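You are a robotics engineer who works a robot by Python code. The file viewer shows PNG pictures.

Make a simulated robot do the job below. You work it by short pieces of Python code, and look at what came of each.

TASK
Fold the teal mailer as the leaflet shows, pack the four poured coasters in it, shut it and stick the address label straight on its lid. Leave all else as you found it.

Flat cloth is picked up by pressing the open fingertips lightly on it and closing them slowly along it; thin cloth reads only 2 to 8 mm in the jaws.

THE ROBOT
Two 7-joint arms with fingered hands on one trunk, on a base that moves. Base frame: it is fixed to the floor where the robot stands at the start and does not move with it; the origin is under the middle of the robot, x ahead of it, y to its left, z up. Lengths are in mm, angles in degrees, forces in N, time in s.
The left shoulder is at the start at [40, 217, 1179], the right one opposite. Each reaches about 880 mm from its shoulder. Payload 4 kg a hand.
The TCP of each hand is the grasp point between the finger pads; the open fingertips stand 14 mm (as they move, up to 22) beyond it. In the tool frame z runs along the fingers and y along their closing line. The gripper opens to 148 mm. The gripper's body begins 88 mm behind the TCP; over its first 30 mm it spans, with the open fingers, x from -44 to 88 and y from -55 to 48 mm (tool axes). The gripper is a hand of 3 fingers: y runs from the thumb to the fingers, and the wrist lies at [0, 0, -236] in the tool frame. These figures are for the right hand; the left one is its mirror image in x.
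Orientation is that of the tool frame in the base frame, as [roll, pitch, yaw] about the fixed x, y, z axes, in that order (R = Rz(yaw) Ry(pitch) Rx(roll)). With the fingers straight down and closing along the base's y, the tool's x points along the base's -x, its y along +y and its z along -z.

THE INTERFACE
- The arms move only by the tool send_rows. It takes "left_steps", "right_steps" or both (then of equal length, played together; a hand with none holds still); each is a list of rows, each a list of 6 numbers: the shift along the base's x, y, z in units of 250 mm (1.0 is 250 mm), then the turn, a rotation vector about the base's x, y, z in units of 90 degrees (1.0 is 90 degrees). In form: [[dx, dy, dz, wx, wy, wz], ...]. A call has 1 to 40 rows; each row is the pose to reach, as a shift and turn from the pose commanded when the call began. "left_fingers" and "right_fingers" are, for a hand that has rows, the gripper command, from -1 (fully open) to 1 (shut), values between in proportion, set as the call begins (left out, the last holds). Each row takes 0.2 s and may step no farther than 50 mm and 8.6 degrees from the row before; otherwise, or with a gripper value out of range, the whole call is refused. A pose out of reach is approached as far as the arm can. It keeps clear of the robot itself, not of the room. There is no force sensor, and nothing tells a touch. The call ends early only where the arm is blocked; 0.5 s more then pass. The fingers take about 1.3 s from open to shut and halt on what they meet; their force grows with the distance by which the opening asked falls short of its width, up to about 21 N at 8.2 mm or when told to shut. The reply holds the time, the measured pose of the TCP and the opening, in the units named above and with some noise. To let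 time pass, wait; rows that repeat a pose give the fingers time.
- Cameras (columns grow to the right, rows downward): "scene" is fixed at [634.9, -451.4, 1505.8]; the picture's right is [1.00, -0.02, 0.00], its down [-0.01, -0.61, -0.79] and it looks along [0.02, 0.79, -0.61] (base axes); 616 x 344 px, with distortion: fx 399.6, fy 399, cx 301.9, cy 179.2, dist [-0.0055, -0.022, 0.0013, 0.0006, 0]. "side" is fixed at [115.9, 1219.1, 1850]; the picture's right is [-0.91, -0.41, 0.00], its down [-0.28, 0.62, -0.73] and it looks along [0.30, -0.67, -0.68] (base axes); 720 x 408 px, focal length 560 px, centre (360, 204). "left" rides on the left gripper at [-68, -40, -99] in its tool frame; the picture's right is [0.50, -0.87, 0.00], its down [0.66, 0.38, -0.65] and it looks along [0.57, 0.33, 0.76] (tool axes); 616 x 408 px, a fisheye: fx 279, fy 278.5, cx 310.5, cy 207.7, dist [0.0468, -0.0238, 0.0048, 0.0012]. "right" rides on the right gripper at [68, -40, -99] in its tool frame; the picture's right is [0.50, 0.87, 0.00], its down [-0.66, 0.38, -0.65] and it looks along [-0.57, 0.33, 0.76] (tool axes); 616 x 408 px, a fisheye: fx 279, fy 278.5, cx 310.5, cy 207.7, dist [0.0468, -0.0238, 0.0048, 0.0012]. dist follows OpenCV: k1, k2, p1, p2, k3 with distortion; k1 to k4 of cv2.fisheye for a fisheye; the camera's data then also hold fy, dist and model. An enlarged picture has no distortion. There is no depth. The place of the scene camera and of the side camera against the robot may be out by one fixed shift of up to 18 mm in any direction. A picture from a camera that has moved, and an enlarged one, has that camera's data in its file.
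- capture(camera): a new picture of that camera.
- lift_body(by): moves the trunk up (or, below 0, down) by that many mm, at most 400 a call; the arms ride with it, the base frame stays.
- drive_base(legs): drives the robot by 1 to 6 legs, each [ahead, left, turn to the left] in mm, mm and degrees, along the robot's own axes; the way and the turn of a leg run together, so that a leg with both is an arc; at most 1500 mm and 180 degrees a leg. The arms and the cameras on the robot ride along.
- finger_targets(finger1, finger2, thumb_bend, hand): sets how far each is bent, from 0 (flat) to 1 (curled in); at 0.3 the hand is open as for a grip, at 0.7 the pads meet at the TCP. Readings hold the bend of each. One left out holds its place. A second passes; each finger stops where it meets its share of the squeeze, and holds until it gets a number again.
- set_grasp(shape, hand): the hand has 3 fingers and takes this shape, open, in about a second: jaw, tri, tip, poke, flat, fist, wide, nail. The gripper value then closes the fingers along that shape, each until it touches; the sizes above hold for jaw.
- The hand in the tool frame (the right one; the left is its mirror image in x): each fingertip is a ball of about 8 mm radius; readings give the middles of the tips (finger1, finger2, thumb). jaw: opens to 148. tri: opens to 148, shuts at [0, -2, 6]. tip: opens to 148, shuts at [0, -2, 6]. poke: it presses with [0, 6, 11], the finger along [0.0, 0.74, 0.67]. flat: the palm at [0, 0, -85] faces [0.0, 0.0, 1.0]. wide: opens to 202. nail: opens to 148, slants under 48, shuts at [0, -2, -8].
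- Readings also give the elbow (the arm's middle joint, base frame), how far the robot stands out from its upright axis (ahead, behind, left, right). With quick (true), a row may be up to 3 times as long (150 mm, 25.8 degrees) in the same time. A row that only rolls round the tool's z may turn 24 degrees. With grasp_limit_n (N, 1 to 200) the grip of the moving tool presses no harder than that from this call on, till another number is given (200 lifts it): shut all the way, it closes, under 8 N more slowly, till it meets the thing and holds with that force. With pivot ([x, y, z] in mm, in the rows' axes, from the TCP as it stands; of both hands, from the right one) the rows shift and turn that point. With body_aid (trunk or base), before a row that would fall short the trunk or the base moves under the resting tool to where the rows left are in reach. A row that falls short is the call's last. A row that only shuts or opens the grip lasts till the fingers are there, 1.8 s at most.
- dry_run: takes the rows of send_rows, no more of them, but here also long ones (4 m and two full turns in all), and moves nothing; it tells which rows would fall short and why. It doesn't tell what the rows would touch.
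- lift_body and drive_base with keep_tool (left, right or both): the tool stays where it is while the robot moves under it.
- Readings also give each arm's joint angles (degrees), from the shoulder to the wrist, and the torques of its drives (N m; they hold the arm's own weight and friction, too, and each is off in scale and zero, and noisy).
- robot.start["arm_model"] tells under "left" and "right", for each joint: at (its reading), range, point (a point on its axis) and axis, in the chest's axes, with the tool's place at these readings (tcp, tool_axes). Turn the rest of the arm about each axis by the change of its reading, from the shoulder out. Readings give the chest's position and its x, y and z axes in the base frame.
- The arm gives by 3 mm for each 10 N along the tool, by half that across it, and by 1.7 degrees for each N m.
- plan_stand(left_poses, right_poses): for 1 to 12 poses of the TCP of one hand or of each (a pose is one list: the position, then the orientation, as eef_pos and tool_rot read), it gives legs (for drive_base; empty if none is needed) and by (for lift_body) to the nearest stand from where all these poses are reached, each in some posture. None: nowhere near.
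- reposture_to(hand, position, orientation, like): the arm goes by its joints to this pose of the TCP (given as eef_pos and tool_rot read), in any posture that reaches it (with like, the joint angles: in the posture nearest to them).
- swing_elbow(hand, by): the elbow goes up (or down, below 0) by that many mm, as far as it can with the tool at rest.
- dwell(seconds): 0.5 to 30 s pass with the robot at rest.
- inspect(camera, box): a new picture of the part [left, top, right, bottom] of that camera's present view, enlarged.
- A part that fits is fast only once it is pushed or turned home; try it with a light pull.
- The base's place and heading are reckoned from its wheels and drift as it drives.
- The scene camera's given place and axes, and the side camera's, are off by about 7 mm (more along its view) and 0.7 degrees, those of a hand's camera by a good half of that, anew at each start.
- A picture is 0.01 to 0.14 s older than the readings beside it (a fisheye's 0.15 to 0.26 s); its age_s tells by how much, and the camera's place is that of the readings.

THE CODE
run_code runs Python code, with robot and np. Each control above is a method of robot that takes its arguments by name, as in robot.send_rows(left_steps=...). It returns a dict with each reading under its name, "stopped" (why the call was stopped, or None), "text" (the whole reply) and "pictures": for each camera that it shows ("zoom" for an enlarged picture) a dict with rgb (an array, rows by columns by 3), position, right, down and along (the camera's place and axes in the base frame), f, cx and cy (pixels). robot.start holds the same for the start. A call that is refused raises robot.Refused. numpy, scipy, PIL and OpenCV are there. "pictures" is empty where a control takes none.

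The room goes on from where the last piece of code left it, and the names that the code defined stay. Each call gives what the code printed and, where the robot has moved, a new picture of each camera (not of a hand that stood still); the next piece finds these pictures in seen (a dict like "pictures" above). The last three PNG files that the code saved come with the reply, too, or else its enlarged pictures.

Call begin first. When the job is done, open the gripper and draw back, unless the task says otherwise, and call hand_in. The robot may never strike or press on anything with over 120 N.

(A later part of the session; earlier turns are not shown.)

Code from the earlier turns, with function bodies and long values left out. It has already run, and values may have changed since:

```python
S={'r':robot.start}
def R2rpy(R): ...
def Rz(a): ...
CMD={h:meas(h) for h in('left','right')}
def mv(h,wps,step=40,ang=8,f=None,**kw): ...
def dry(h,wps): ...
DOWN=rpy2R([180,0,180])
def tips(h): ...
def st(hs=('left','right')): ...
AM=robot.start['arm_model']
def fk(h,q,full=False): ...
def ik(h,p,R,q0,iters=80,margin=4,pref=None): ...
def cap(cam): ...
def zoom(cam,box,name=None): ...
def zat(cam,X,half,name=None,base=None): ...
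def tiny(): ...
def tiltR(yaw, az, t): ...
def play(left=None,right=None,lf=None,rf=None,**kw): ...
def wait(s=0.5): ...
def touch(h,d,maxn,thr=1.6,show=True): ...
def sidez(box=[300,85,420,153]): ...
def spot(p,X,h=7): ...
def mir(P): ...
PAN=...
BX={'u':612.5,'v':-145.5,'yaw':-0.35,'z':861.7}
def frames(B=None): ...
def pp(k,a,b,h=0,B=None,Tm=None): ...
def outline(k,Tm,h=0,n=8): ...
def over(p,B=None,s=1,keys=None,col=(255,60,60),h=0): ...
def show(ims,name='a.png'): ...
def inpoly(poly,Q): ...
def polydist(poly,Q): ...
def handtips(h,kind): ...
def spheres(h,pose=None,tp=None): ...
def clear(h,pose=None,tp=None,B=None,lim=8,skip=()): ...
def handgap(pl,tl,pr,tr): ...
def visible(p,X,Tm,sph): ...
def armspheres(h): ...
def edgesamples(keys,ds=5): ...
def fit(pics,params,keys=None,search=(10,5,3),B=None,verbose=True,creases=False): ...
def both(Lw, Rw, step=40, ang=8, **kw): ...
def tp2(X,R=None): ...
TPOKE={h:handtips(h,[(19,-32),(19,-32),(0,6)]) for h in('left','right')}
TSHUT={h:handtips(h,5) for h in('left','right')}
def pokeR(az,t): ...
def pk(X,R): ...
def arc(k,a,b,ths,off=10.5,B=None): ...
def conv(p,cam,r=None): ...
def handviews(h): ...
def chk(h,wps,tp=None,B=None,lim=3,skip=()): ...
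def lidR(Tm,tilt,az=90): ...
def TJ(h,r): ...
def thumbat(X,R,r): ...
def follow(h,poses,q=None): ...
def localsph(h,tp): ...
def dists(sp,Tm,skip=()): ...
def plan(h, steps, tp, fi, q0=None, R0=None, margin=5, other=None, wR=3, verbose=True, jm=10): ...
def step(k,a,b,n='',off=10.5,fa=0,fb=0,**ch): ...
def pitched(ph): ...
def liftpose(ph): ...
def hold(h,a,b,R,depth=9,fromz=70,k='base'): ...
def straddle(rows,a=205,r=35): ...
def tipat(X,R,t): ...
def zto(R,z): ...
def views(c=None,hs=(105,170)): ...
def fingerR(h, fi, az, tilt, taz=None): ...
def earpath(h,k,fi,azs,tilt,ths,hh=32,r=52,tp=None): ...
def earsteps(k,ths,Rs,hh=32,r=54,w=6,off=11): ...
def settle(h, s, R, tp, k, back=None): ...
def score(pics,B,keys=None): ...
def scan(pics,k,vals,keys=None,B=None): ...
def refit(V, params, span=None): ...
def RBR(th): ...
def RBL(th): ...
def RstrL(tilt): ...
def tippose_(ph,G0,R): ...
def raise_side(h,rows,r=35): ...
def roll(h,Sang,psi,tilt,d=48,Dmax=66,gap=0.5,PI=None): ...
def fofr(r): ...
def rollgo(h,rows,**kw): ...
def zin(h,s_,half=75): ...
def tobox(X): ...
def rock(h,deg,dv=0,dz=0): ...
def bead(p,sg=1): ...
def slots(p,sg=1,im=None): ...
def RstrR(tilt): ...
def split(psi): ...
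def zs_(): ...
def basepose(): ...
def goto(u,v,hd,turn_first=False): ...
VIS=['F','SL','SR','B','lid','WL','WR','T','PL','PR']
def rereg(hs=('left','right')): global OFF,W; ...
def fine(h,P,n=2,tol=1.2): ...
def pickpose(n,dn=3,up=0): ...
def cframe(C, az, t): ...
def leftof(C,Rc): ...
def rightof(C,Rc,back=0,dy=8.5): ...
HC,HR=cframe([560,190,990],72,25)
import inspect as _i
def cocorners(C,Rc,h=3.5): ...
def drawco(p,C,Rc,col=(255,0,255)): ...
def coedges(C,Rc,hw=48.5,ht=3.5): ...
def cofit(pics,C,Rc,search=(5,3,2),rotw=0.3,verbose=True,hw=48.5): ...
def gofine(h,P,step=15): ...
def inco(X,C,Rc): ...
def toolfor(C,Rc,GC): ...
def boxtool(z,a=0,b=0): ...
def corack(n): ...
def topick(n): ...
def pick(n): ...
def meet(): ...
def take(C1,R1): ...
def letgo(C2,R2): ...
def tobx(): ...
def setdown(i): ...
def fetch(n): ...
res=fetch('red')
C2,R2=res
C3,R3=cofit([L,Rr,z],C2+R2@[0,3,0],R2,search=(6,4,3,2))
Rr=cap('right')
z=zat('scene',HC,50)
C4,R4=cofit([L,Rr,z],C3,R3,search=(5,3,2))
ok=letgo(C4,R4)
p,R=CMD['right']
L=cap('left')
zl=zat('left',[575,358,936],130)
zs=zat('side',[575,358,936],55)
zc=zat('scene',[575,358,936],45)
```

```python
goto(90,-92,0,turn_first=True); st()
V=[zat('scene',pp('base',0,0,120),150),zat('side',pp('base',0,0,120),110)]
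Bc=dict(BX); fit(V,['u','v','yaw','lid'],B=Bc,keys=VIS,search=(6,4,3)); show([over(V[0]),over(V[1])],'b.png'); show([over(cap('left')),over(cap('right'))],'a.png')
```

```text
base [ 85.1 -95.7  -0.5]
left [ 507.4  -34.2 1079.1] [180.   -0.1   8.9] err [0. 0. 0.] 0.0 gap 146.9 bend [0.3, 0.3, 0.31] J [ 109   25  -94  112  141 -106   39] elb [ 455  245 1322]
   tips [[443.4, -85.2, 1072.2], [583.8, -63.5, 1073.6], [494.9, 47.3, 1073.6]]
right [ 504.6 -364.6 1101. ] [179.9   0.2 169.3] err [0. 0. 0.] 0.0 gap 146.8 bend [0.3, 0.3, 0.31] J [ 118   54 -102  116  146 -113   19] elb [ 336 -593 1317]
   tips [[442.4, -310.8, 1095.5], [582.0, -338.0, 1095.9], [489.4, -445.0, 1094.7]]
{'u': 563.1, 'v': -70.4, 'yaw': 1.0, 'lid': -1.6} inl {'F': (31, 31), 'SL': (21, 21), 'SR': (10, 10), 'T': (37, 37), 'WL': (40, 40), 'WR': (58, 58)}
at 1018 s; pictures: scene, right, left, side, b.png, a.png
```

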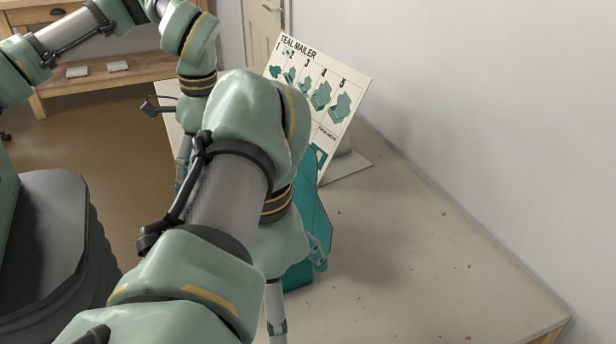

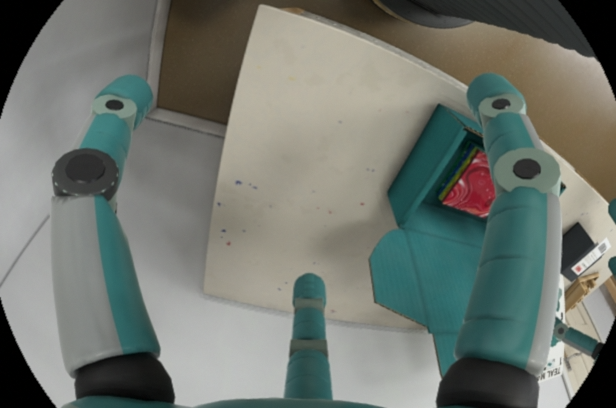

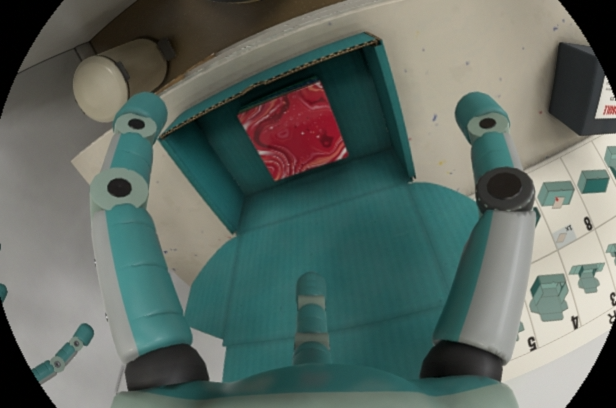

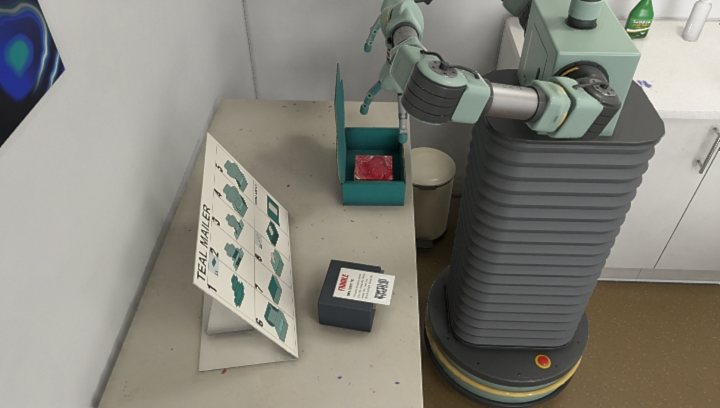

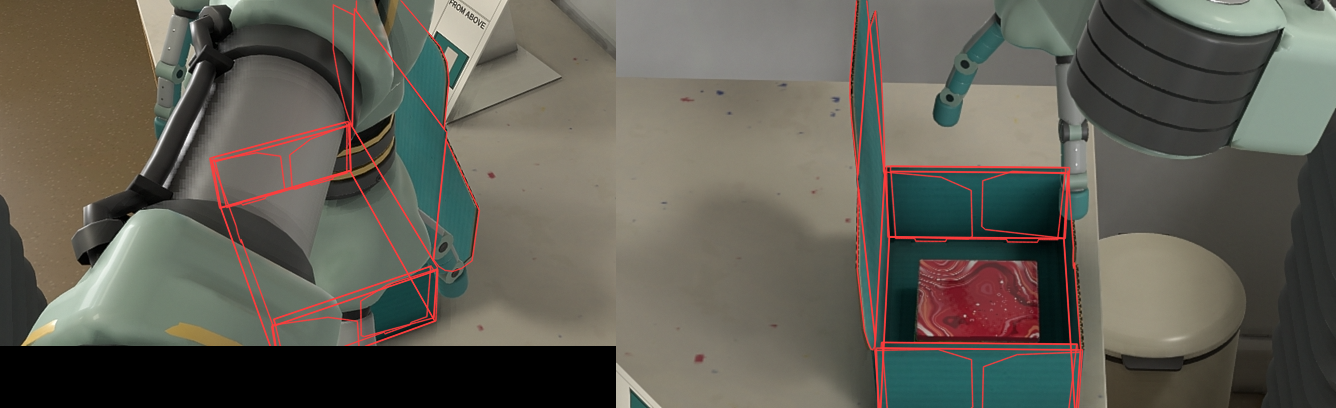

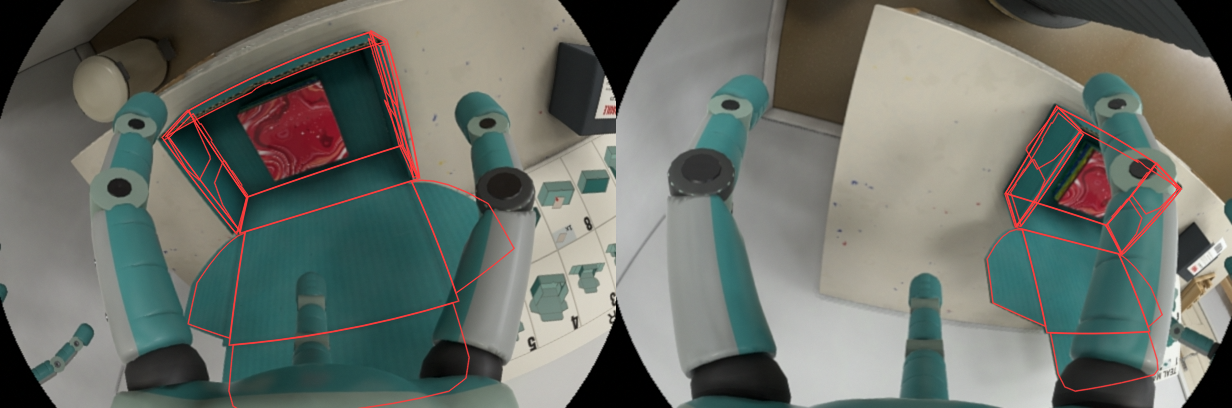

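```python
print(VIS); rereg()
tiny() if False else None
RH=Rz(-180)@DOWN
HOLD=pk(np.r_[pp('base',0,0,0)[:2],891.5+9],RH)
osp=spheres('left',HOLD,TSHUT['left'])[0]
print(clear('left',HOLD,TSHUT['left'],lim=40))
def wsteps(k,angs,lids,a=217,w=50,**kw):
    sg=1 if k=='WL' else -1
    return [step(k,a,sg*(107+w),**{k:t,'lid':l},**kw) for t,l in zip(angs,lids)]
angs=[-15,0,20,40,60,80,100,115,130]; lids=[-2,-2,3,5,5,2,-4,-9,-12]
sts=wsteps('WR',angs,lids); sts[0]['R']=pokeR(125,50)
PW=plan('right',sts,TPOKE['right'],2,other=osp)
for P in PW: print(P[0].round(),R2rpy(P[1]).round(),P[1][:,1].round(2))
```

```text
['F', 'SL', 'SR', 'B', 'lid', 'WL', 'WR', 'T', 'PL', 'PR']
{'u': 561.9, 'v': -75.2, 'yaw': 0.7} inl {'F': (88, 88), 'SL': (28, 28), 'SR': (68, 71), 'WL': (22, 22), 'WR': (104, 109)}
shift [0.7 3.9 0. ] 0.32
{'base': ('1D!', 29), 'F': ('1P', 33), 'B': ('2P', 36), 'lid': ('palm', 35), 'T': ('body', 39), 'table': ('1D!', 31)}
{'WR': -15, 'lid': -2} tip [ 672. -222. 1001.] z [-0.3  0.7 -0.6] q [  73   18  -43   35  153 -140  -51] e 0.0 {'WR': ('tD!', 0)}
{'WR': 0, 'lid': -2} tip [ 659. -227. 1001.] z [-0.3  0.7 -0.6] q [  71   21  -44   45  154 -137  -48] e 0.0 {'WR': ('tD!', 0)}
{'WR': 20, 'lid': 3} tip [ 636. -228. 1002.] z [-0.3  0.7 -0.7] q [  68   26  -46   58  154 -133  -44] e 0.0 {'WR': ('tD!', 0)}
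{'WR': 40, 'lid': 5} tip [ 616. -222. 1001.] z [-0.3  0.7 -0.7] q [  67   29  -48   65  154 -128  -43] e 0.0 {'WR': ('tD!', 0)}
{'WR': 60, 'lid': 5} tip [ 602. -212. 1000.] z [-0.3  0.7 -0.7] q [  67   30  -51   70  154 -124  -43] e 0.0 {'WR': ('tD!', 0)}
{'WR': 80, 'lid': 2} tip [ 596. -197. 1002.] z [-0.3  0.8 -0.5] q [  61   32  -48   73  154 -113  -47] e 0.0 {'WR': ('tD!', 0)}
{'WR': 100, 'lid': -4} tip [ 599. -179. 1007.] z [-0.2  0.9 -0.3] q [ 54  34 -45  77 152 -98 -54] e 0.0 {'WR': ('tD!', 0)}
{'WR': 115, 'lid': -9} tip [ 607. -166. 1011.] z [-0.1  1.  -0.2] q [ 51  35 -44  80 150 -87 -62] e 0.0 {'WR': ('tD!', 0)}
{'WR': 130, 'lid': -12} tip [ 615. -153. 1011.] z [-0.   1.  -0.2] q [ 49  35 -45  83 148 -76 -71] e 0.0 {'WR': ('tD!', 0)}
[ 674. -226. 1004.] [ 128.    8. -149.] [-0.4  0.5  0.8]
[ 661. -231. 1005.] [ 129.    8. -148.] [-0.4  0.5  0.8]
[ 638. -232. 1006.] [ 131.    8. -148.] [-0.4  0.5  0.8]
[ 618. -226. 1005.] [ 131.    8. -147.] [-0.5  0.5  0.7]
[ 604. -216. 1004.] [ 132.    7. -146.] [-0.5  0.5  0.7]
[ 598. -202. 1005.] [ 121.    8. -154.] [-0.3  0.4  0.8]
[ 601. -185. 1009.] [ 111.   11. -163.] [-0.3  0.3  0.9]
[ 608. -172. 1012.] [ 105.   15. -169.] [-0.3  0.2  0.9]
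[ 616. -159. 1012.] [ 101.   20. -174.] [-0.3  0.2  0.9]
at 1018 s; pictures: 1530_zoom.png, 1532_zoom.png
```

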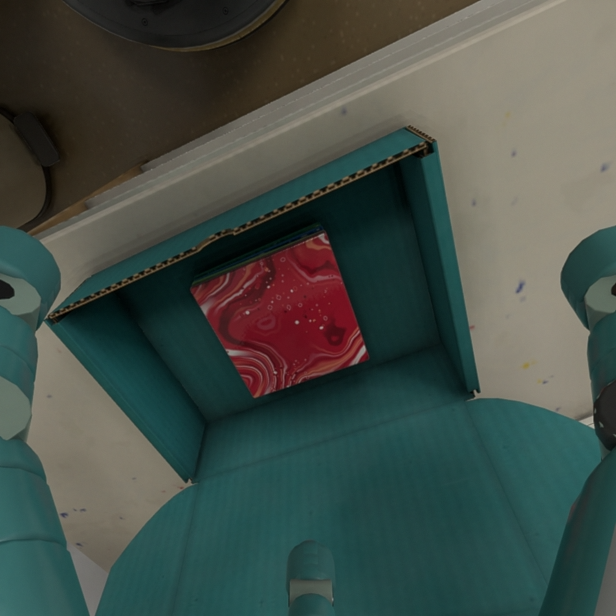

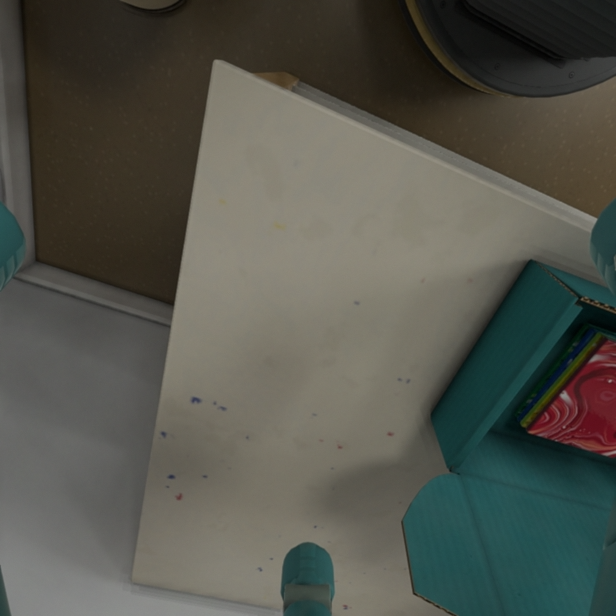

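```python
print(AM['right']['range'])
def wplan(h,k,angs,lids,azs,ts,a=217,w=50,B0=None):
    sg=1 if k=='WL' else -1; out=[]; tp=TSHUT[h]; q=np.array(S['r'][h+'_joint angles'],float)
    for t,l,az,ti in zip(angs,lids,azs,ts):
        s=step(k,a,sg*(107+w),**{k:t,'lid':l}); az_=(az if sg<0 else -az)+BX['yaw']; R=tiltR(az_-90,az_,ti); P=settle(s,s,R,tp,k) if False else settle(h,s,R,tp,k)
        q,*_=ik(h,P[0],P[1],q,iters=60,margin=8); e=np.linalg.norm(fk(h,q)[0]-P[0])
        tb=(P[0]+tp@R.T-frames(s['B'])[k][1])@frames(s['B'])[k][0]
        print(t,P[0].round(),np.round(q).astype(int),round(e,1),clear(h,P,tp,s['B'],lim=4),'tips a,w,h',[(round(x[0]),round(abs(x[1])-107),round(x[2])) for x in tb]); out.append(P)
    return out
PW=wplan('right','WR',angs,lids,[125,125,120,110,100,90,80,72,65],[35,35,35,35,38,42,46,50,52])
tiny()
```

```text
[[-66.0, 170.0], [-23.0, 147.0], [-147.0, 147.0], [2.0, 144.0], [-164.0, 164.0], [-164.0, 164.0], [-172.0, 172.0]]
-15 [ 702. -217. 1004.] [  87    6  -70   12  153 -137  -64] 6.2 {'WR': ('1P', 0)} tips a,w,h [(218, 50, -35), (219, 47, -43), (214, 54, -41)]
0 [ 677. -229. 1005.] [  83   17  -69   37  154 -133  -52] 0.0 {'WR': ('1M', 0)} tips a,w,h [(218, 51, -21), (219, 46, -29), (214, 53, -29)]
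20 [ 644. -233. 1007.] [  80   27  -68   61  151 -123  -43] 0.0 {'WR': ('1M', 0)} tips a,w,h [(219, 52, -13), (218, 45, -18), (214, 53, -20)]
40 [ 620. -228. 1006.] [  76   35  -67   77  144 -110  -33] 0.0 {'WR': ('1D!', 0)} tips a,w,h [(219, 53, -10), (218, 45, -15), (214, 52, -18)]
60 [ 604. -218. 1005.] [ 73  39 -65  88 137 -98 -25] 0.0 {'WR': ('1D!', 0)} tips a,w,h [(219, 53, -10), (218, 45, -13), (214, 51, -17)]
80 [ 597. -203. 1007.] [ 69  43 -62  97 129 -87 -18] 0.0 {'WR': ('1D!', 0)} tips a,w,h [(219, 54, -10), (219, 45, -12), (214, 51, -16)]
100 [ 599. -185. 1011.] [ 66  44 -61 104 119 -76  -8] 0.0 {'WR': ('1D!', 0)} tips a,w,h [(218, 54, -10), (219, 46, -10), (213, 50, -15)]
115 [ 605. -172. 1015.] [ 63  45 -60 109 108 -67   1] 0.0 {'WR': ('2D!', 0)} tips a,w,h [(218, 55, -11), (220, 46, -10), (213, 49, -15)]
130 [ 612. -159. 1015.] [ 62  44 -61 113  96 -63  12] 0.0 {'WR': ('2D!', 0)} tips a,w,h [(218, 55, -12), (220, 47, -10), (213, 48, -15)]
at 1018 s; pictures: t.png
```

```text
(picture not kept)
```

```python
def wplan(h,k,rows,a=217,verbose=True):
    sg=1 if k=='WL' else -1; out=[]; tp=TSHUT[h]; q=np.array(S['r'][h+'_joint angles'],float)
    for t,l,az,ti,w in rows:
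        s=step(k,a,sg*(107+w),**{k:t,'lid':l}); az_=(az if sg<0 else -az)+BX['yaw']; R=tiltR(az_-90,az_,ti); P=settle(h,s,R,tp,k)
        q,*_=ik(h,P[0],P[1],q,iters=60,margin=8); e=np.linalg.norm(fk(h,q)[0]-P[0])
        tb=(P[0]+tp@R.T-frames(s['B'])[k][1])@frames(s['B'])[k][0]
        if verbose: print(t,P[0].round(),np.round(q).astype(int),round(e,1),clear(h,P,tp,s['B'],lim=4),'tips a,w,h',[(round(x[0]),round(abs(x[1])-107),round(x[2])) for x in tb])
        out.append(P)
    return out
ROWS=[(0,-2,115,42,51),(15,1,115,42,50),(30,4,112,40,49),(45,5,107,38,48),(60,5,100,38,47),(80,2,90,42,46),(100,-3,80,46,45)]
PW=wplan('right','WR',ROWS)
n=frames()['WR'][0][:,2]; P0=(PW[0][0]-n*10,PW[0][1]); Pout=(P0[0]+[0,-50,10],P0[1]); Pa=((600,-330,1060),P0[1])
print(chk('right',[Pa,Pout,P0],TSHUT['right'],lim=15)); print(dry('right',[Pa,Pout,P0]+PW))
print([handgap(HOLD,TSHUT['left'],P,TSHUT['right']) for P in PW])
print(dry('left',[(HOLD[0]+[0,0,100],RH),HOLD]))
```

```text
0 [ 677. -231. 1005.] [  81   22  -68   43  156 -124  -49] 0.0 {'WR': ('1M', 0)} tips a,w,h [(218, 51, -21), (219, 47, -29), (214, 54, -28)]
15 [ 652. -233. 1007.] [  79   28  -68   56  155 -119  -45] 0.0 {'WR': ('1M', 0)} tips a,w,h [(219, 51, -14), (219, 46, -21), (214, 53, -21)]
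30 [ 631. -230. 1006.] [  77   33  -68   69  150 -111  -40] 0.0 {'WR': ('1M', 0)} tips a,w,h [(219, 51, -10), (218, 44, -16), (214, 51, -17)]
45 [ 617. -225. 1006.] [  76   37  -68   79  144 -104  -34] 0.0 {'WR': ('1D!', 0)} tips a,w,h [(219, 51, -10), (218, 43, -14), (214, 50, -17)]
60 [ 607. -216. 1005.] [ 75  40 -68  88 138 -96 -27] 0.0 {'WR': ('1D!', 0)} tips a,w,h [(219, 50, -10), (218, 42, -13), (214, 48, -17)]
80 [ 600. -202. 1007.] [ 71  43 -66  96 130 -84 -19] 0.0 {'WR': ('1D!', 0)} tips a,w,h [(219, 50, -10), (219, 41, -12), (214, 47, -16)]
100 [ 602. -186. 1010.] [ 68  45 -65 103 119 -73 -10] 0.0 {'WR': ('1D!', 0)} tips a,w,h [(218, 49, -10), (219, 41, -10), (213, 45, -15)]
{'WR': ('1P', 7, [687.0, -231.0, 1004.0])}
right hand would fall short: row 1 (row 1: joint 5 at its end (1 is at the shoulder); short by 5.0 mm and 3.0 degrees; another posture of the arm reaches the last pose; with body_aid the robot looks for a place from which the rows are in reach)
right fingertips at the last pose, as now bent (base frame): [[550.0, 65.0, 1036.0], [689.0, 96.0, 1036.0], [638.0, -3.0, 948.0]]
[(134, 'palm', '1D!'), (123, 'palm', '1D!'), (112, 'palm', '2D!'), (102, 'palm', '2D!'), (91, 'palm', '1D!'), (75, 'palm', '1D!'), (59, 'palm', '1D!')]
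every row is in reach
left fingertips at the last pose, as now bent (base frame): [[497.0, 77.0, 900.0], [629.0, 129.0, 900.0], [518.0, 218.0, 900.0]]
at 1018 s; pictures: scene, side
```

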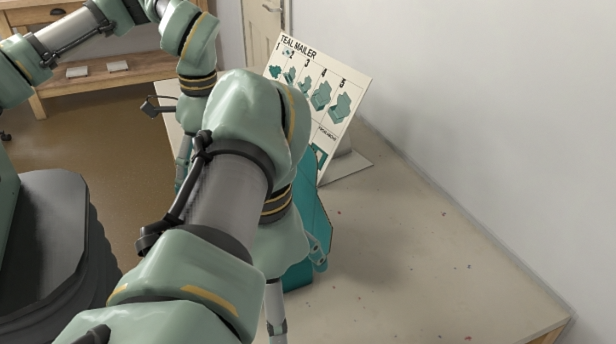

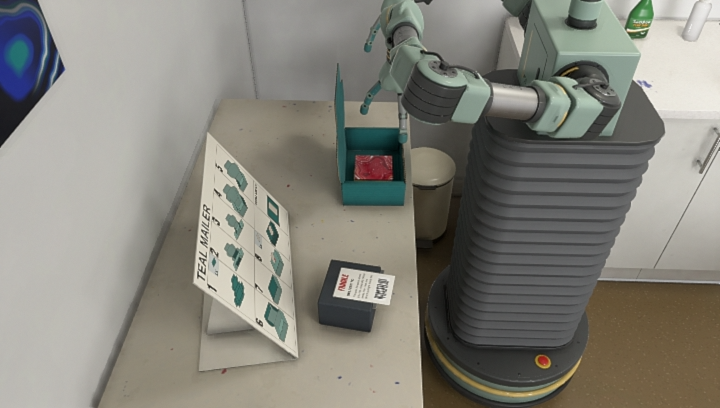

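```python
Pa=((600,-300,1050),tiltR(10,100,15)); Pout=(P0[0]+[0,-38,3],tiltR(22,112,33))
print(chk('right',[Pa,Pout,P0],TSHUT['right'],lim=15)); t=dry('right',[Pa,Pout,P0]+PW); print(t)
mv('left',[(HOLD[0]+[-15,0,140],RH)],f=1,step=25); wait(0.5); mv('left',[(HOLD[0]+[0,0,8],RH)],step=20); fine('left',(HOLD[0]+[0,0,8],RH))
touch('left',[0,0,-2],10,thr=6); st('left')
if 'every row' in t:
    mv('right',[Pa,Pout,P0],f=1,step=25); st('right')
V=views(); show([over(V[0]),over(V[1])],'a.png'); show([over(V[2]),over(V[3])],'b.png')
```

```text
{'WR': ('1P', 7, [687.0, -231.0, 1004.0])}
every row is in reach
right fingertips at the last pose, as now bent (base frame): [[550.0, 65.0, 1036.0], [689.0, 96.0, 1036.0], [638.0, -3.0, 948.0]]
[562.9 -72.8 911.7] meas [563.4 -71.  913.5] F 0 tips z [907.2 906.3 907.1]
[562.9 -72.8 909.7] meas [563.6 -71.  910.7] F 1.4 tips z [905.2 903.5 904.3]
[562.9 -72.8 907.7] meas [563.9 -71.5 910.4] F 3.3 tips z [904.9 904.8 904. ]
[562.9 -72.8 905.7] meas [563.  -71.2 910.6] F 7.3 tips z [905.1 905.  904.2]
[562.9 -72.8 903.7] meas [562.9 -71.4 910.5] F 12.2 tips z [905.  904.9 904.1]
left [562.9 -71.4 910.5] [179.9  -0.2   0.3] err [0.1 1.3 6.8] 0.4 gap 0.0 bend [0.71, 0.71, 0.7] J [  85   17  -94   97  115 -102   23] elb [ 484  197 1175]
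   tips [[558.3, -73.9, 905.0], [568.8, -73.0, 904.9], [562.7, -63.5, 904.1]]
right [ 687.4 -230.9 1005.3] [ 138.     0.3 -153.8] err [ 0.8 -0.2  1.1] 0.4 gap 75.9 bend [0.5, 0.5, 0.48] J [  83   21  -73   39  160 -124  -52] elb [ 473 -417 1172]
   tips [[643.2, -229.9, 1015.4], [712.7, -195.9, 1016.2], [701.5, -259.6, 968.7]]
at 1033 s; pictures: scene, right, left, side, a.png, b.png
```

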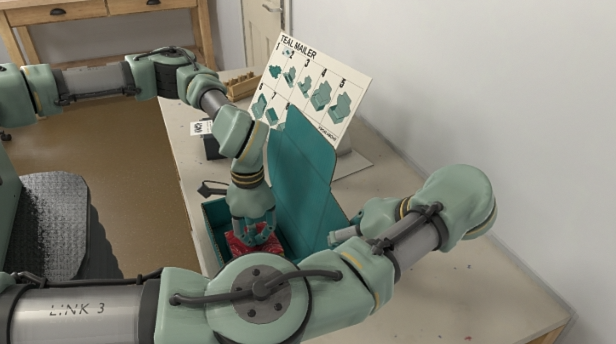

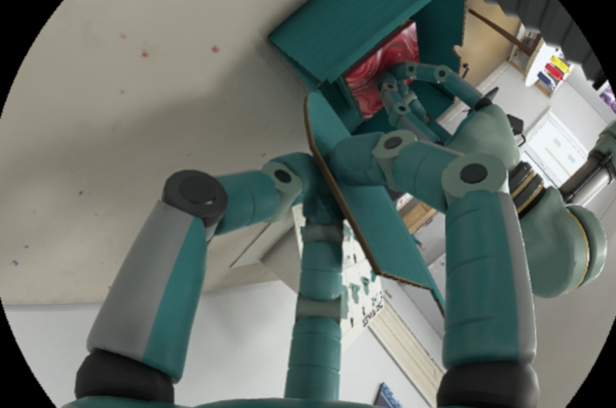

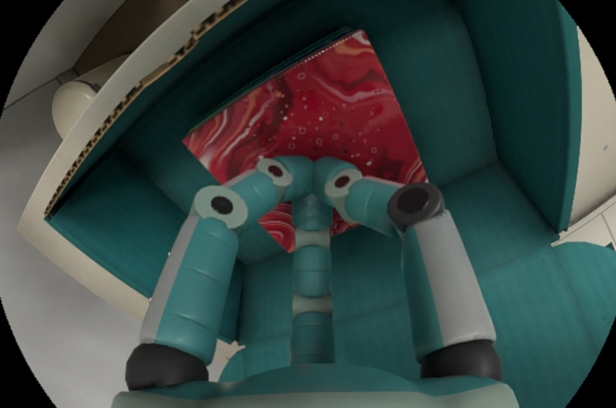

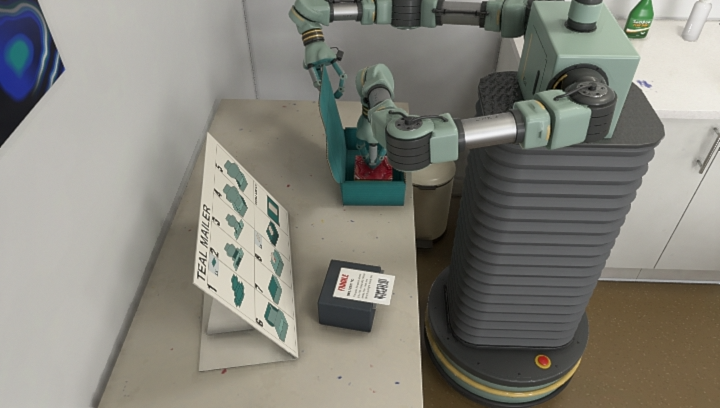

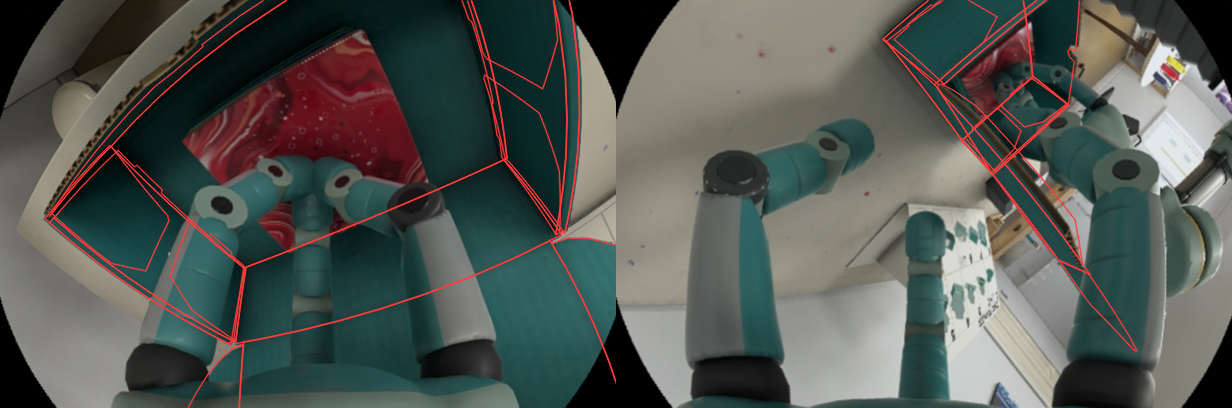

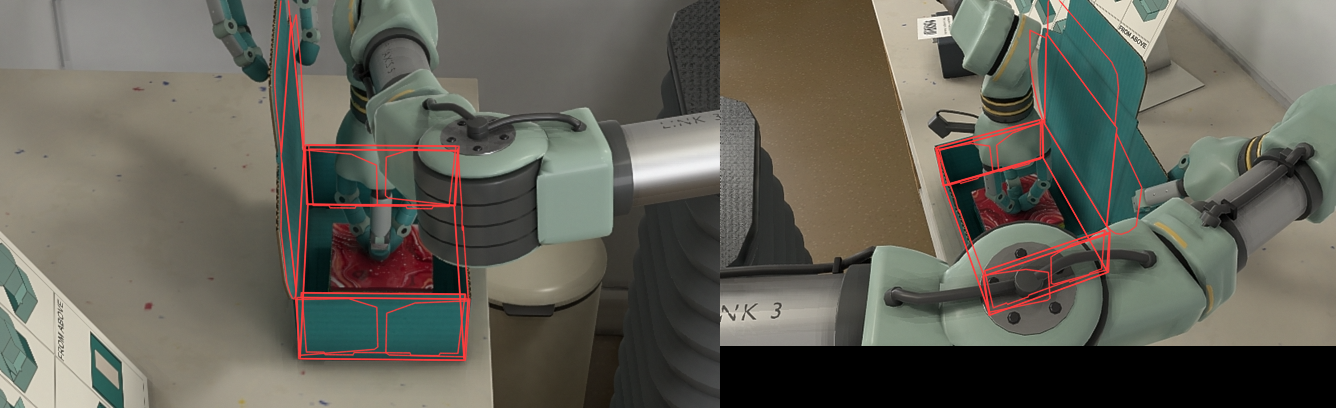

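```python
st('right')
play(right=[CMD['right']]*3,rf=fofr(55),grasp_limit_n=200); wait(1.0); st('right')
p,R=CMD['right']; mv('right',[(p+[-8,-45,5],tiltR(22,112,35)),(p+[-15,-85,15],tiltR(15,110,25))],step=15); st('right')
play(right=[CMD['right']]*2,rf=1); print(S['r']['right_finger_gap'],S['r']['text'][:300]); wait(1.0); print(S['r']['right_finger_gap'])
V=views(); fit(V,['u','v','yaw','lid','WR','WL','T'],keys=VIS,search=(8,5,3)); show([over(V[0]),over(V[1])],'a.png'); show([over(V[2]),over(V[3])],'b.png')
```

```text
right [ 687.4 -230.9 1005.3] [ 138.     0.3 -153.8] err [ 0.8 -0.2  1.1] 0.4 gap 75.9 bend [0.5, 0.5, 0.48] J [  83   21  -73   39  160 -124  -52] elb [ 473 -417 1172]
   tips [[643.2, -229.9, 1015.4], [712.7, -195.9, 1016.2], [701.5, -259.6, 968.7]]
right [ 687.4 -231.2 1004.9] [ 138.     0.1 -153.9] err [ 0.8 -0.4  0.7] 0.2 gap 93.3 bend [0.45, 0.45, 0.45] J [  83   21  -73   39  159 -124  -52] elb [ 473 -417 1172]
   tips [[633.7, -230.5, 1018.4], [719.9, -188.5, 1018.7], [703.4, -265.0, 964.4]]
right [ 673.1 -316.8 1020.1] [ 155.    -2.  -164.8] err [ 1.5 -1.   0.9] 0.3 gap 93.3 bend [0.45, 0.45, 0.45] J [  86   36  -74   63  146 -120  -35] elb [ 440 -499 1190]
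   tips [[620.0, -303.1, 1027.7], [712.5, -278.1, 1024.6], [684.1, -363.1, 992.3]]
0.0 time_s: 1041.6
left_eef_pos: [548.8, 140.1, 910.4]
left_tool_rot: [179.8, -0.2, 21.8]
left_finger_gap: 0.0
left_shape: jaw
left_bend: [0.71, 0.71, 0.7]
left_fingertips: [[-4.7, 2.4, 5.5], [5.8, 1.6, 5.6], [-0.2, -7.9, 6.4]]
left_joint angles: [85.7, 16.9, -94.1, 97.4, 116.7, -102.5, 23.3]
left_joint
0.0
{'u': 562.3, 'v': -72.1, 'yaw': 0.9, 'lid': -4.3, 'WR': 8.6, 'WL': -4.3, 'T': 7.3} inl {'F': (111, 111), 'SL': (42, 42), 'SR': (64, 65), 'T': (44, 44), 'WL': (41, 41), 'WR': (13, 14)}
at 1043 s; pictures: scene, right, side, a.png, b.png
```

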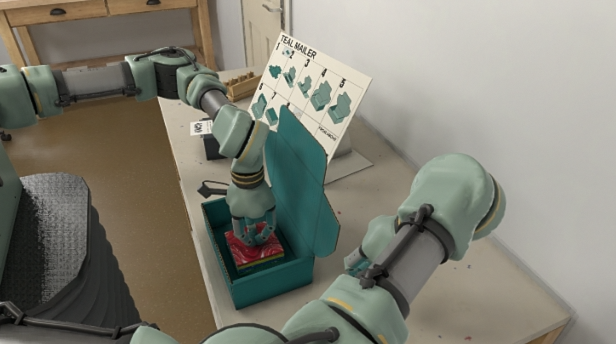

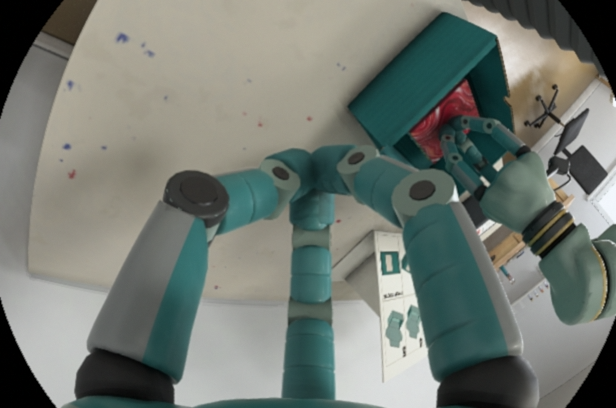

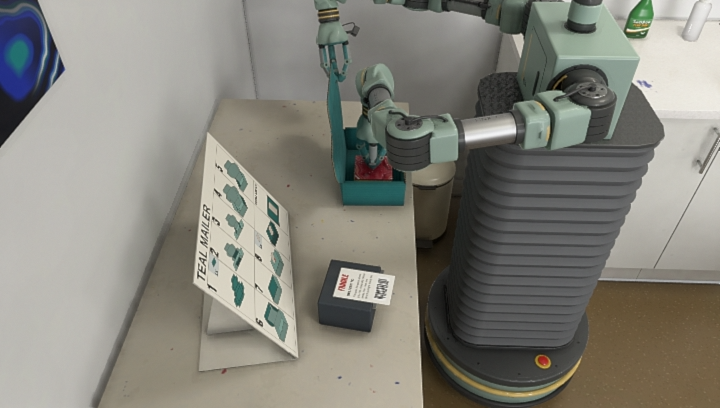

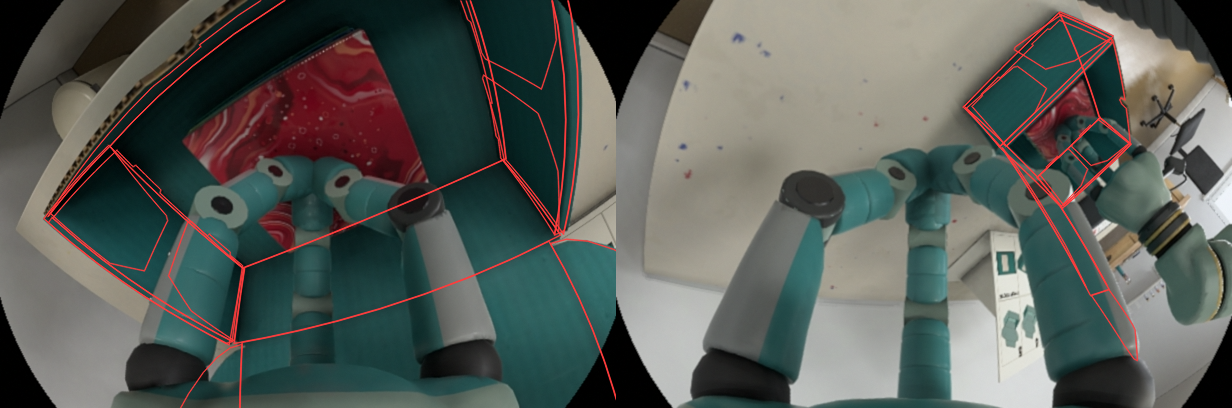

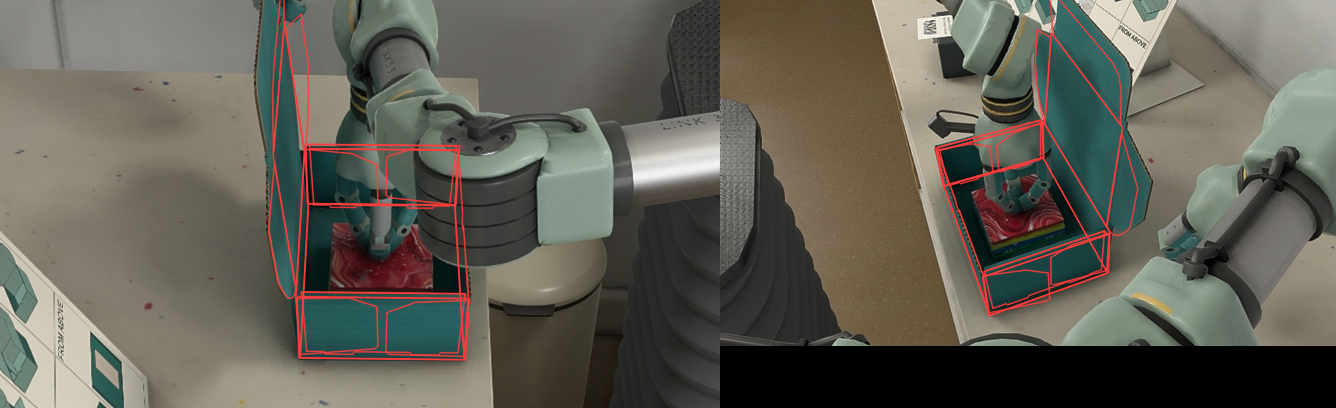

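```python
BX.update(WR=0,WL=0,T=0); scan(V,'lid',np.arange(-20,5,1.),keys=VIS); print(BX['lid'])
fit(V,['u','v','yaw','lid','B'],keys=VIS,search=(5,3)); Bb=dict(BX); fit(V,['lid','WR','WL','T'],keys=VIS,B=Bb,search=(5,3))
show([over(V[2]),over(V[3])],'b.png')
```

```text
-7.0
{'u': 562.2, 'v': -71.9, 'yaw': 1.1, 'lid': -1.9, 'B': 84.6} inl {'F': (109, 111), 'SL': (42, 42), 'SR': (62, 63), 'T': (78, 78), 'WL': (46, 47), 'WR': (56, 57)}
{'lid': -2.0, 'WR': -1.2, 'WL': 0.6, 'T': 0.5} inl {'F': (111, 111), 'SL': (42, 42), 'SR': (61, 62), 'T': (81, 81), 'WL': (46, 46), 'WR': (65, 66)}
at 1043 s; pictures: b.png
```

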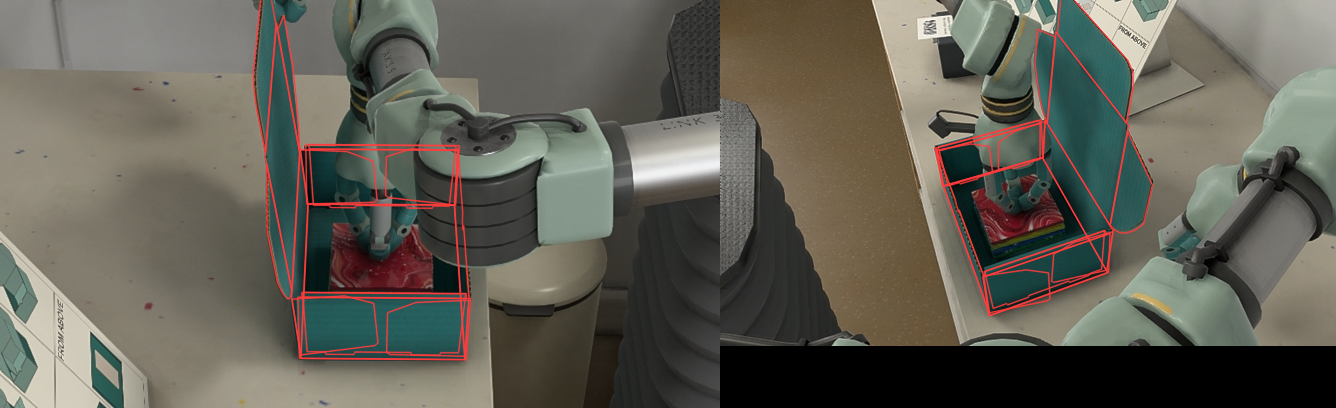

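```python
def wplan(h,k,rows,a=217,verbose=True):
    sg=1 if k=='WL' else -1; out=[]; tp=TSHUT[h]; q=np.array(S['r'][h+'_joint angles'],float)
    for t,l,b_,az,ti,w in rows:
        s=step(k,a,sg*(107+w),**{k:t,'lid':l,'B':b_}); az_=(az if sg<0 else -az)+BX['yaw']; R=tiltR(az_-90,az_,ti); P=settle(h,s,R,tp,k)
        q,*_=ik(h,P[0],P[1],q,iters=60,margin=8); e=np.linalg.norm(fk(h,q)[0]-P[0])
        tb=(P[0]+tp@R.T-frames(s['B'])[k][1])@frames(s['B'])[k][0]
        if verbose: print(t,P[0].round(),np.round(q).astype(int),round(e,1),clear(h,P,tp,s['B'],lim=4),'tips a,w,h',[(round(x[0]),round(abs(x[1])-107),round(x[2])) for x in tb])
        out.append(P)
    return out
ROWS=[(0,-2,84.6,110,36,53),(15,1,87,113,40,50),(30,4,89,112,40,49),(45,5,90,107,38,48),(60,5,90,100,38,47)]
PW=wplan('right','WR',ROWS)
n=frames()['WR'][0][:,2]; P0=(PW[0][0]-n*7,PW[0][1]); Pout=(P0[0]+[0,-40,3],tiltR(18,108,30))
print(chk('right',[Pout,P0],TSHUT['right'],lim=15)); t=dry('right',[Pout,P0]+PW); print(t)
if 'every row' in t:
    mv('right',[Pout,P0],step=20); st('right'); mv('right',PW,step=10,ang=4); st()
    V=views(); BX.update(WR=60,lid=3,B=89); scan(V,'lid',np.arange(-8,16,1.),keys=['lid','WL','T']); scan(V,'WR',np.arange(30,80,2.),keys=['WR']); fit(V,['u','v','yaw','lid','B','WR'],keys=VIS,search=(5,3))
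    show([over(V[0]),over(V[1])],'a.png'); show([over(V[2]),over(V[3])],'b.png')
```

```text
0 [ 694. -233. 1002.] [  82   22  -70   45  149 -119  -46] 0.0 {'WR': ('1P', -1)} tips a,w,h [(218, 53, -31), (219, 50, -39), (214, 57, -37)]
15 [ 656. -234. 1007.] [  80   29  -68   58  153 -118  -43] 0.0 {'WR': ('1M', 0)} tips a,w,h [(218, 51, -16), (219, 46, -23), (214, 53, -23)]
30 [ 629. -231. 1006.] [  78   34  -68   70  151 -112  -39] 0.0 {'WR': ('1D!', 0)} tips a,w,h [(219, 51, -10), (218, 44, -16), (214, 51, -17)]
45 [ 613. -225. 1005.] [  76   37  -68   80  145 -105  -33] 0.0 {'WR': ('1D!', 0)} tips a,w,h [(219, 51, -10), (218, 43, -14), (214, 50, -17)]
60 [ 602. -217. 1004.] [ 75  40 -67  89 138 -97 -26] 0.0 {'WR': ('1D!', 0)} tips a,w,h [(219, 50, -10), (218, 42, -13), (214, 49, -17)]
{'WR': ('1P', 3, [701.0, -233.0, 1001.0])}
every row is in reach
right fingertips at the last pose, as now bent (base frame): [[629.0, 22.0, 1002.0], [638.0, 28.0, 1003.0], [638.0, 20.0, 997.0]]
right [ 700.1 -232.9 1002.2] [ 144.     0.2 -158.7] err [-0.5 -0.4  1.3] 0.3 gap 0.0 bend [0.7, 0.7, 0.7] J [  83   22  -69   43  149 -120  -47] elb [ 473 -418 1169]
   tips [[692.3, -229.0, 999.8], [702.4, -224.7, 1001.1], [700.6, -232.6, 994.9]]
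left [563.2 -71.6 910.4] [179.9  -0.2   0.3] err [0.3 1.1 6.7] 0.4 gap 0.0 bend [0.71, 0.71, 0.7] J [  85   17  -94   97  116 -102   23] elb [ 483  200 1176]
   tips [[558.5, -74.1, 904.9], [569.0, -73.2, 904.8], [563.0, -63.7, 904.0]]
right [ 601.1 -218.3 1005.5] [ 142.     0.1 -168.7] err [-1.1 -1.4  1.6] 0.2 gap 0.0 bend [0.7, 0.7, 0.7] J [ 74  41 -67  90 138 -96 -26] elb [ 414 -533 1141]
   tips [[594.0, -212.9, 1003.3], [604.8, -210.5, 1004.7], [601.5, -217.7, 998.2]]
{'u': 562.1, 'v': -69.9, 'yaw': 0.8, 'lid': 1.9, 'B': 93.4, 'WR': 65.7} inl {'F': (115, 117), 'SL': (56, 56), 'SR': (51, 51), 'T': (44, 44), 'WL': (43, 43), 'WR': (38, 39)}
at 1047 s; pictures: scene, right, side, a.png, b.png
```

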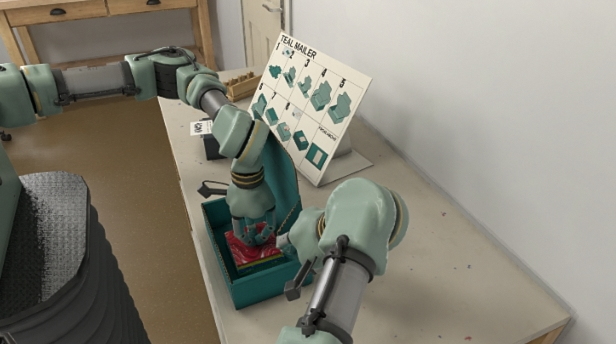

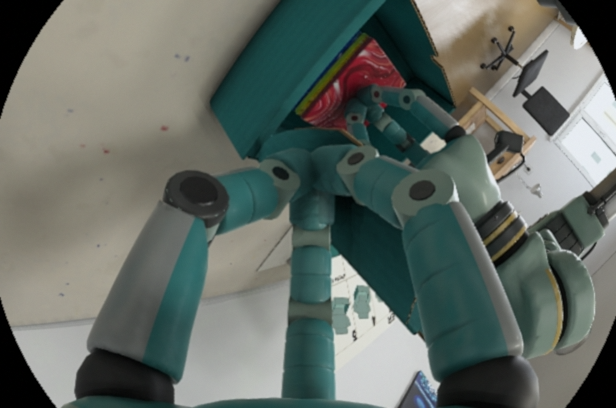

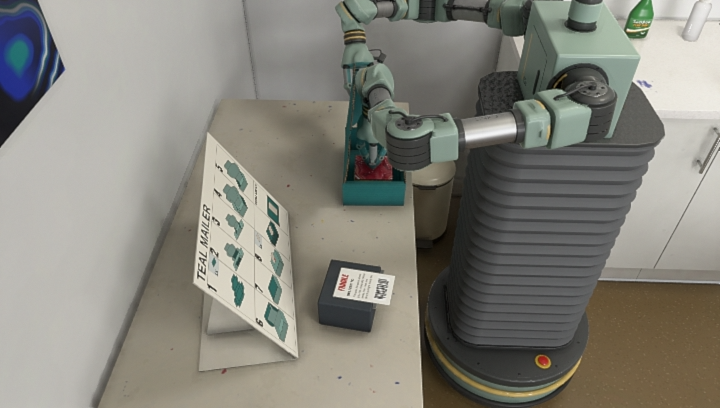

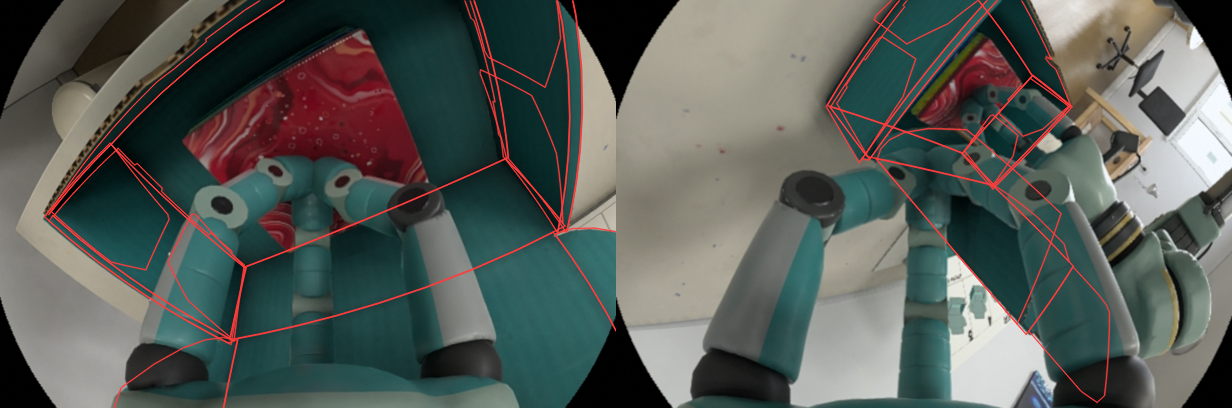

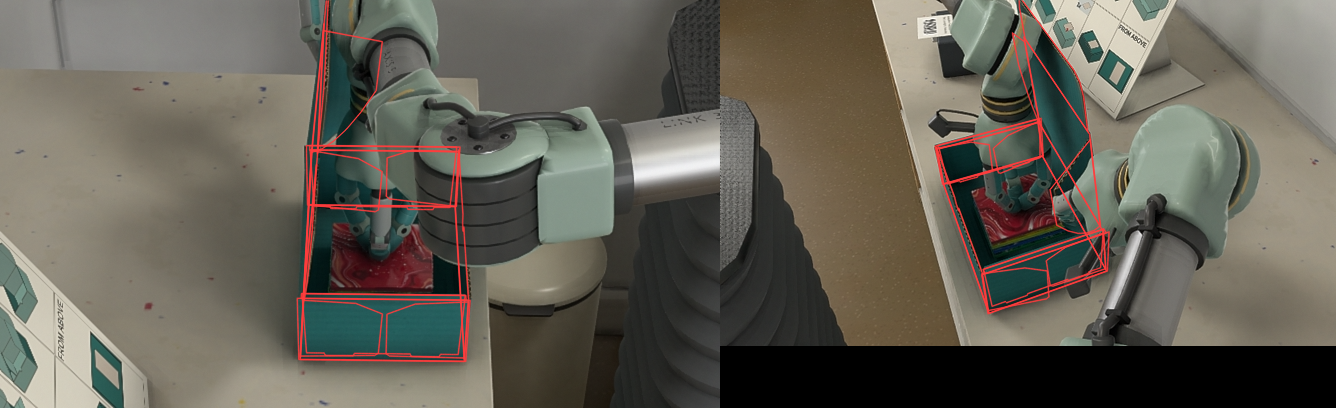

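```python
def wfit(k,guess,others=('lid','WL','T'),span=25,show_=True,V=None):
    V=V or views(); BX[k]=guess
    scan(V,'B',np.arange(82,96,1.),keys=[x for x in('lid','WL','WR','T') if x!=k]); scan(V,'lid',np.arange(-20,16,1.),keys=[x for x in('lid','WL','WR','T') if x!=k]); scan(V,k,np.arange(guess-span,guess+span,2.),keys=[k])
    fit(V,['u','v','yaw','lid','B',k],keys=VIS,search=(5,3))
    if show_: show([over(V[0]),over(V[1])],'a.png'); show([over(V[2]),over(V[3])],'b.png')
    return V
PW=wplan('right','WR',[(80,1,91,90,42,46),(95,-1,89,82,45,44),(108,-2,87,76,48,42)])
mv('right',PW,step=8,ang=4); st('right'); V=wfit('WR',108)
```

```text
80 [ 594. -201. 1005.] [ 71  44 -65  98 130 -84 -18] 0.0 {'WR': ('1D!', 0)} tips a,w,h [(219, 50, -10), (219, 41, -12), (214, 47, -16)]
95 [ 598. -189. 1008.] [ 69  45 -64 103 122 -76 -11] 0.0 {'WR': ('1D!', 0)} tips a,w,h [(219, 48, -10), (219, 40, -11), (213, 44, -16)]
108 [ 605. -179. 1010.] [ 67  45 -63 106 115 -70  -6] 0.0 {'WR': ('2D!', 0)} tips a,w,h [(219, 47, -11), (219, 38, -10), (213, 41, -15)]
right [ 603.4 -180.  1010.1] [132.   -0.1 166.7] err [-1.6 -0.8  0.2] 0.1 gap 0.0 bend [0.7, 0.7, 0.7] J [ 67  46 -63 107 115 -70  -5] elb [ 381 -554 1110]
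   tips [[599.3, -171.9, 1009.1], [609.4, -174.5, 1008.7], [604.3, -178.4, 1003.0]]
{'u': 562.3, 'v': -71.7, 'yaw': 0.9, 'lid': -5.9, 'B': 90.3, 'WR': 113.8} inl {'F': (79, 79), 'SL': (42, 42), 'SR': (47, 47), 'T': (83, 83), 'WL': (31, 31), 'WR': (23, 28)}
at 1049 s; pictures: scene, right, side, a.png, b.png
```

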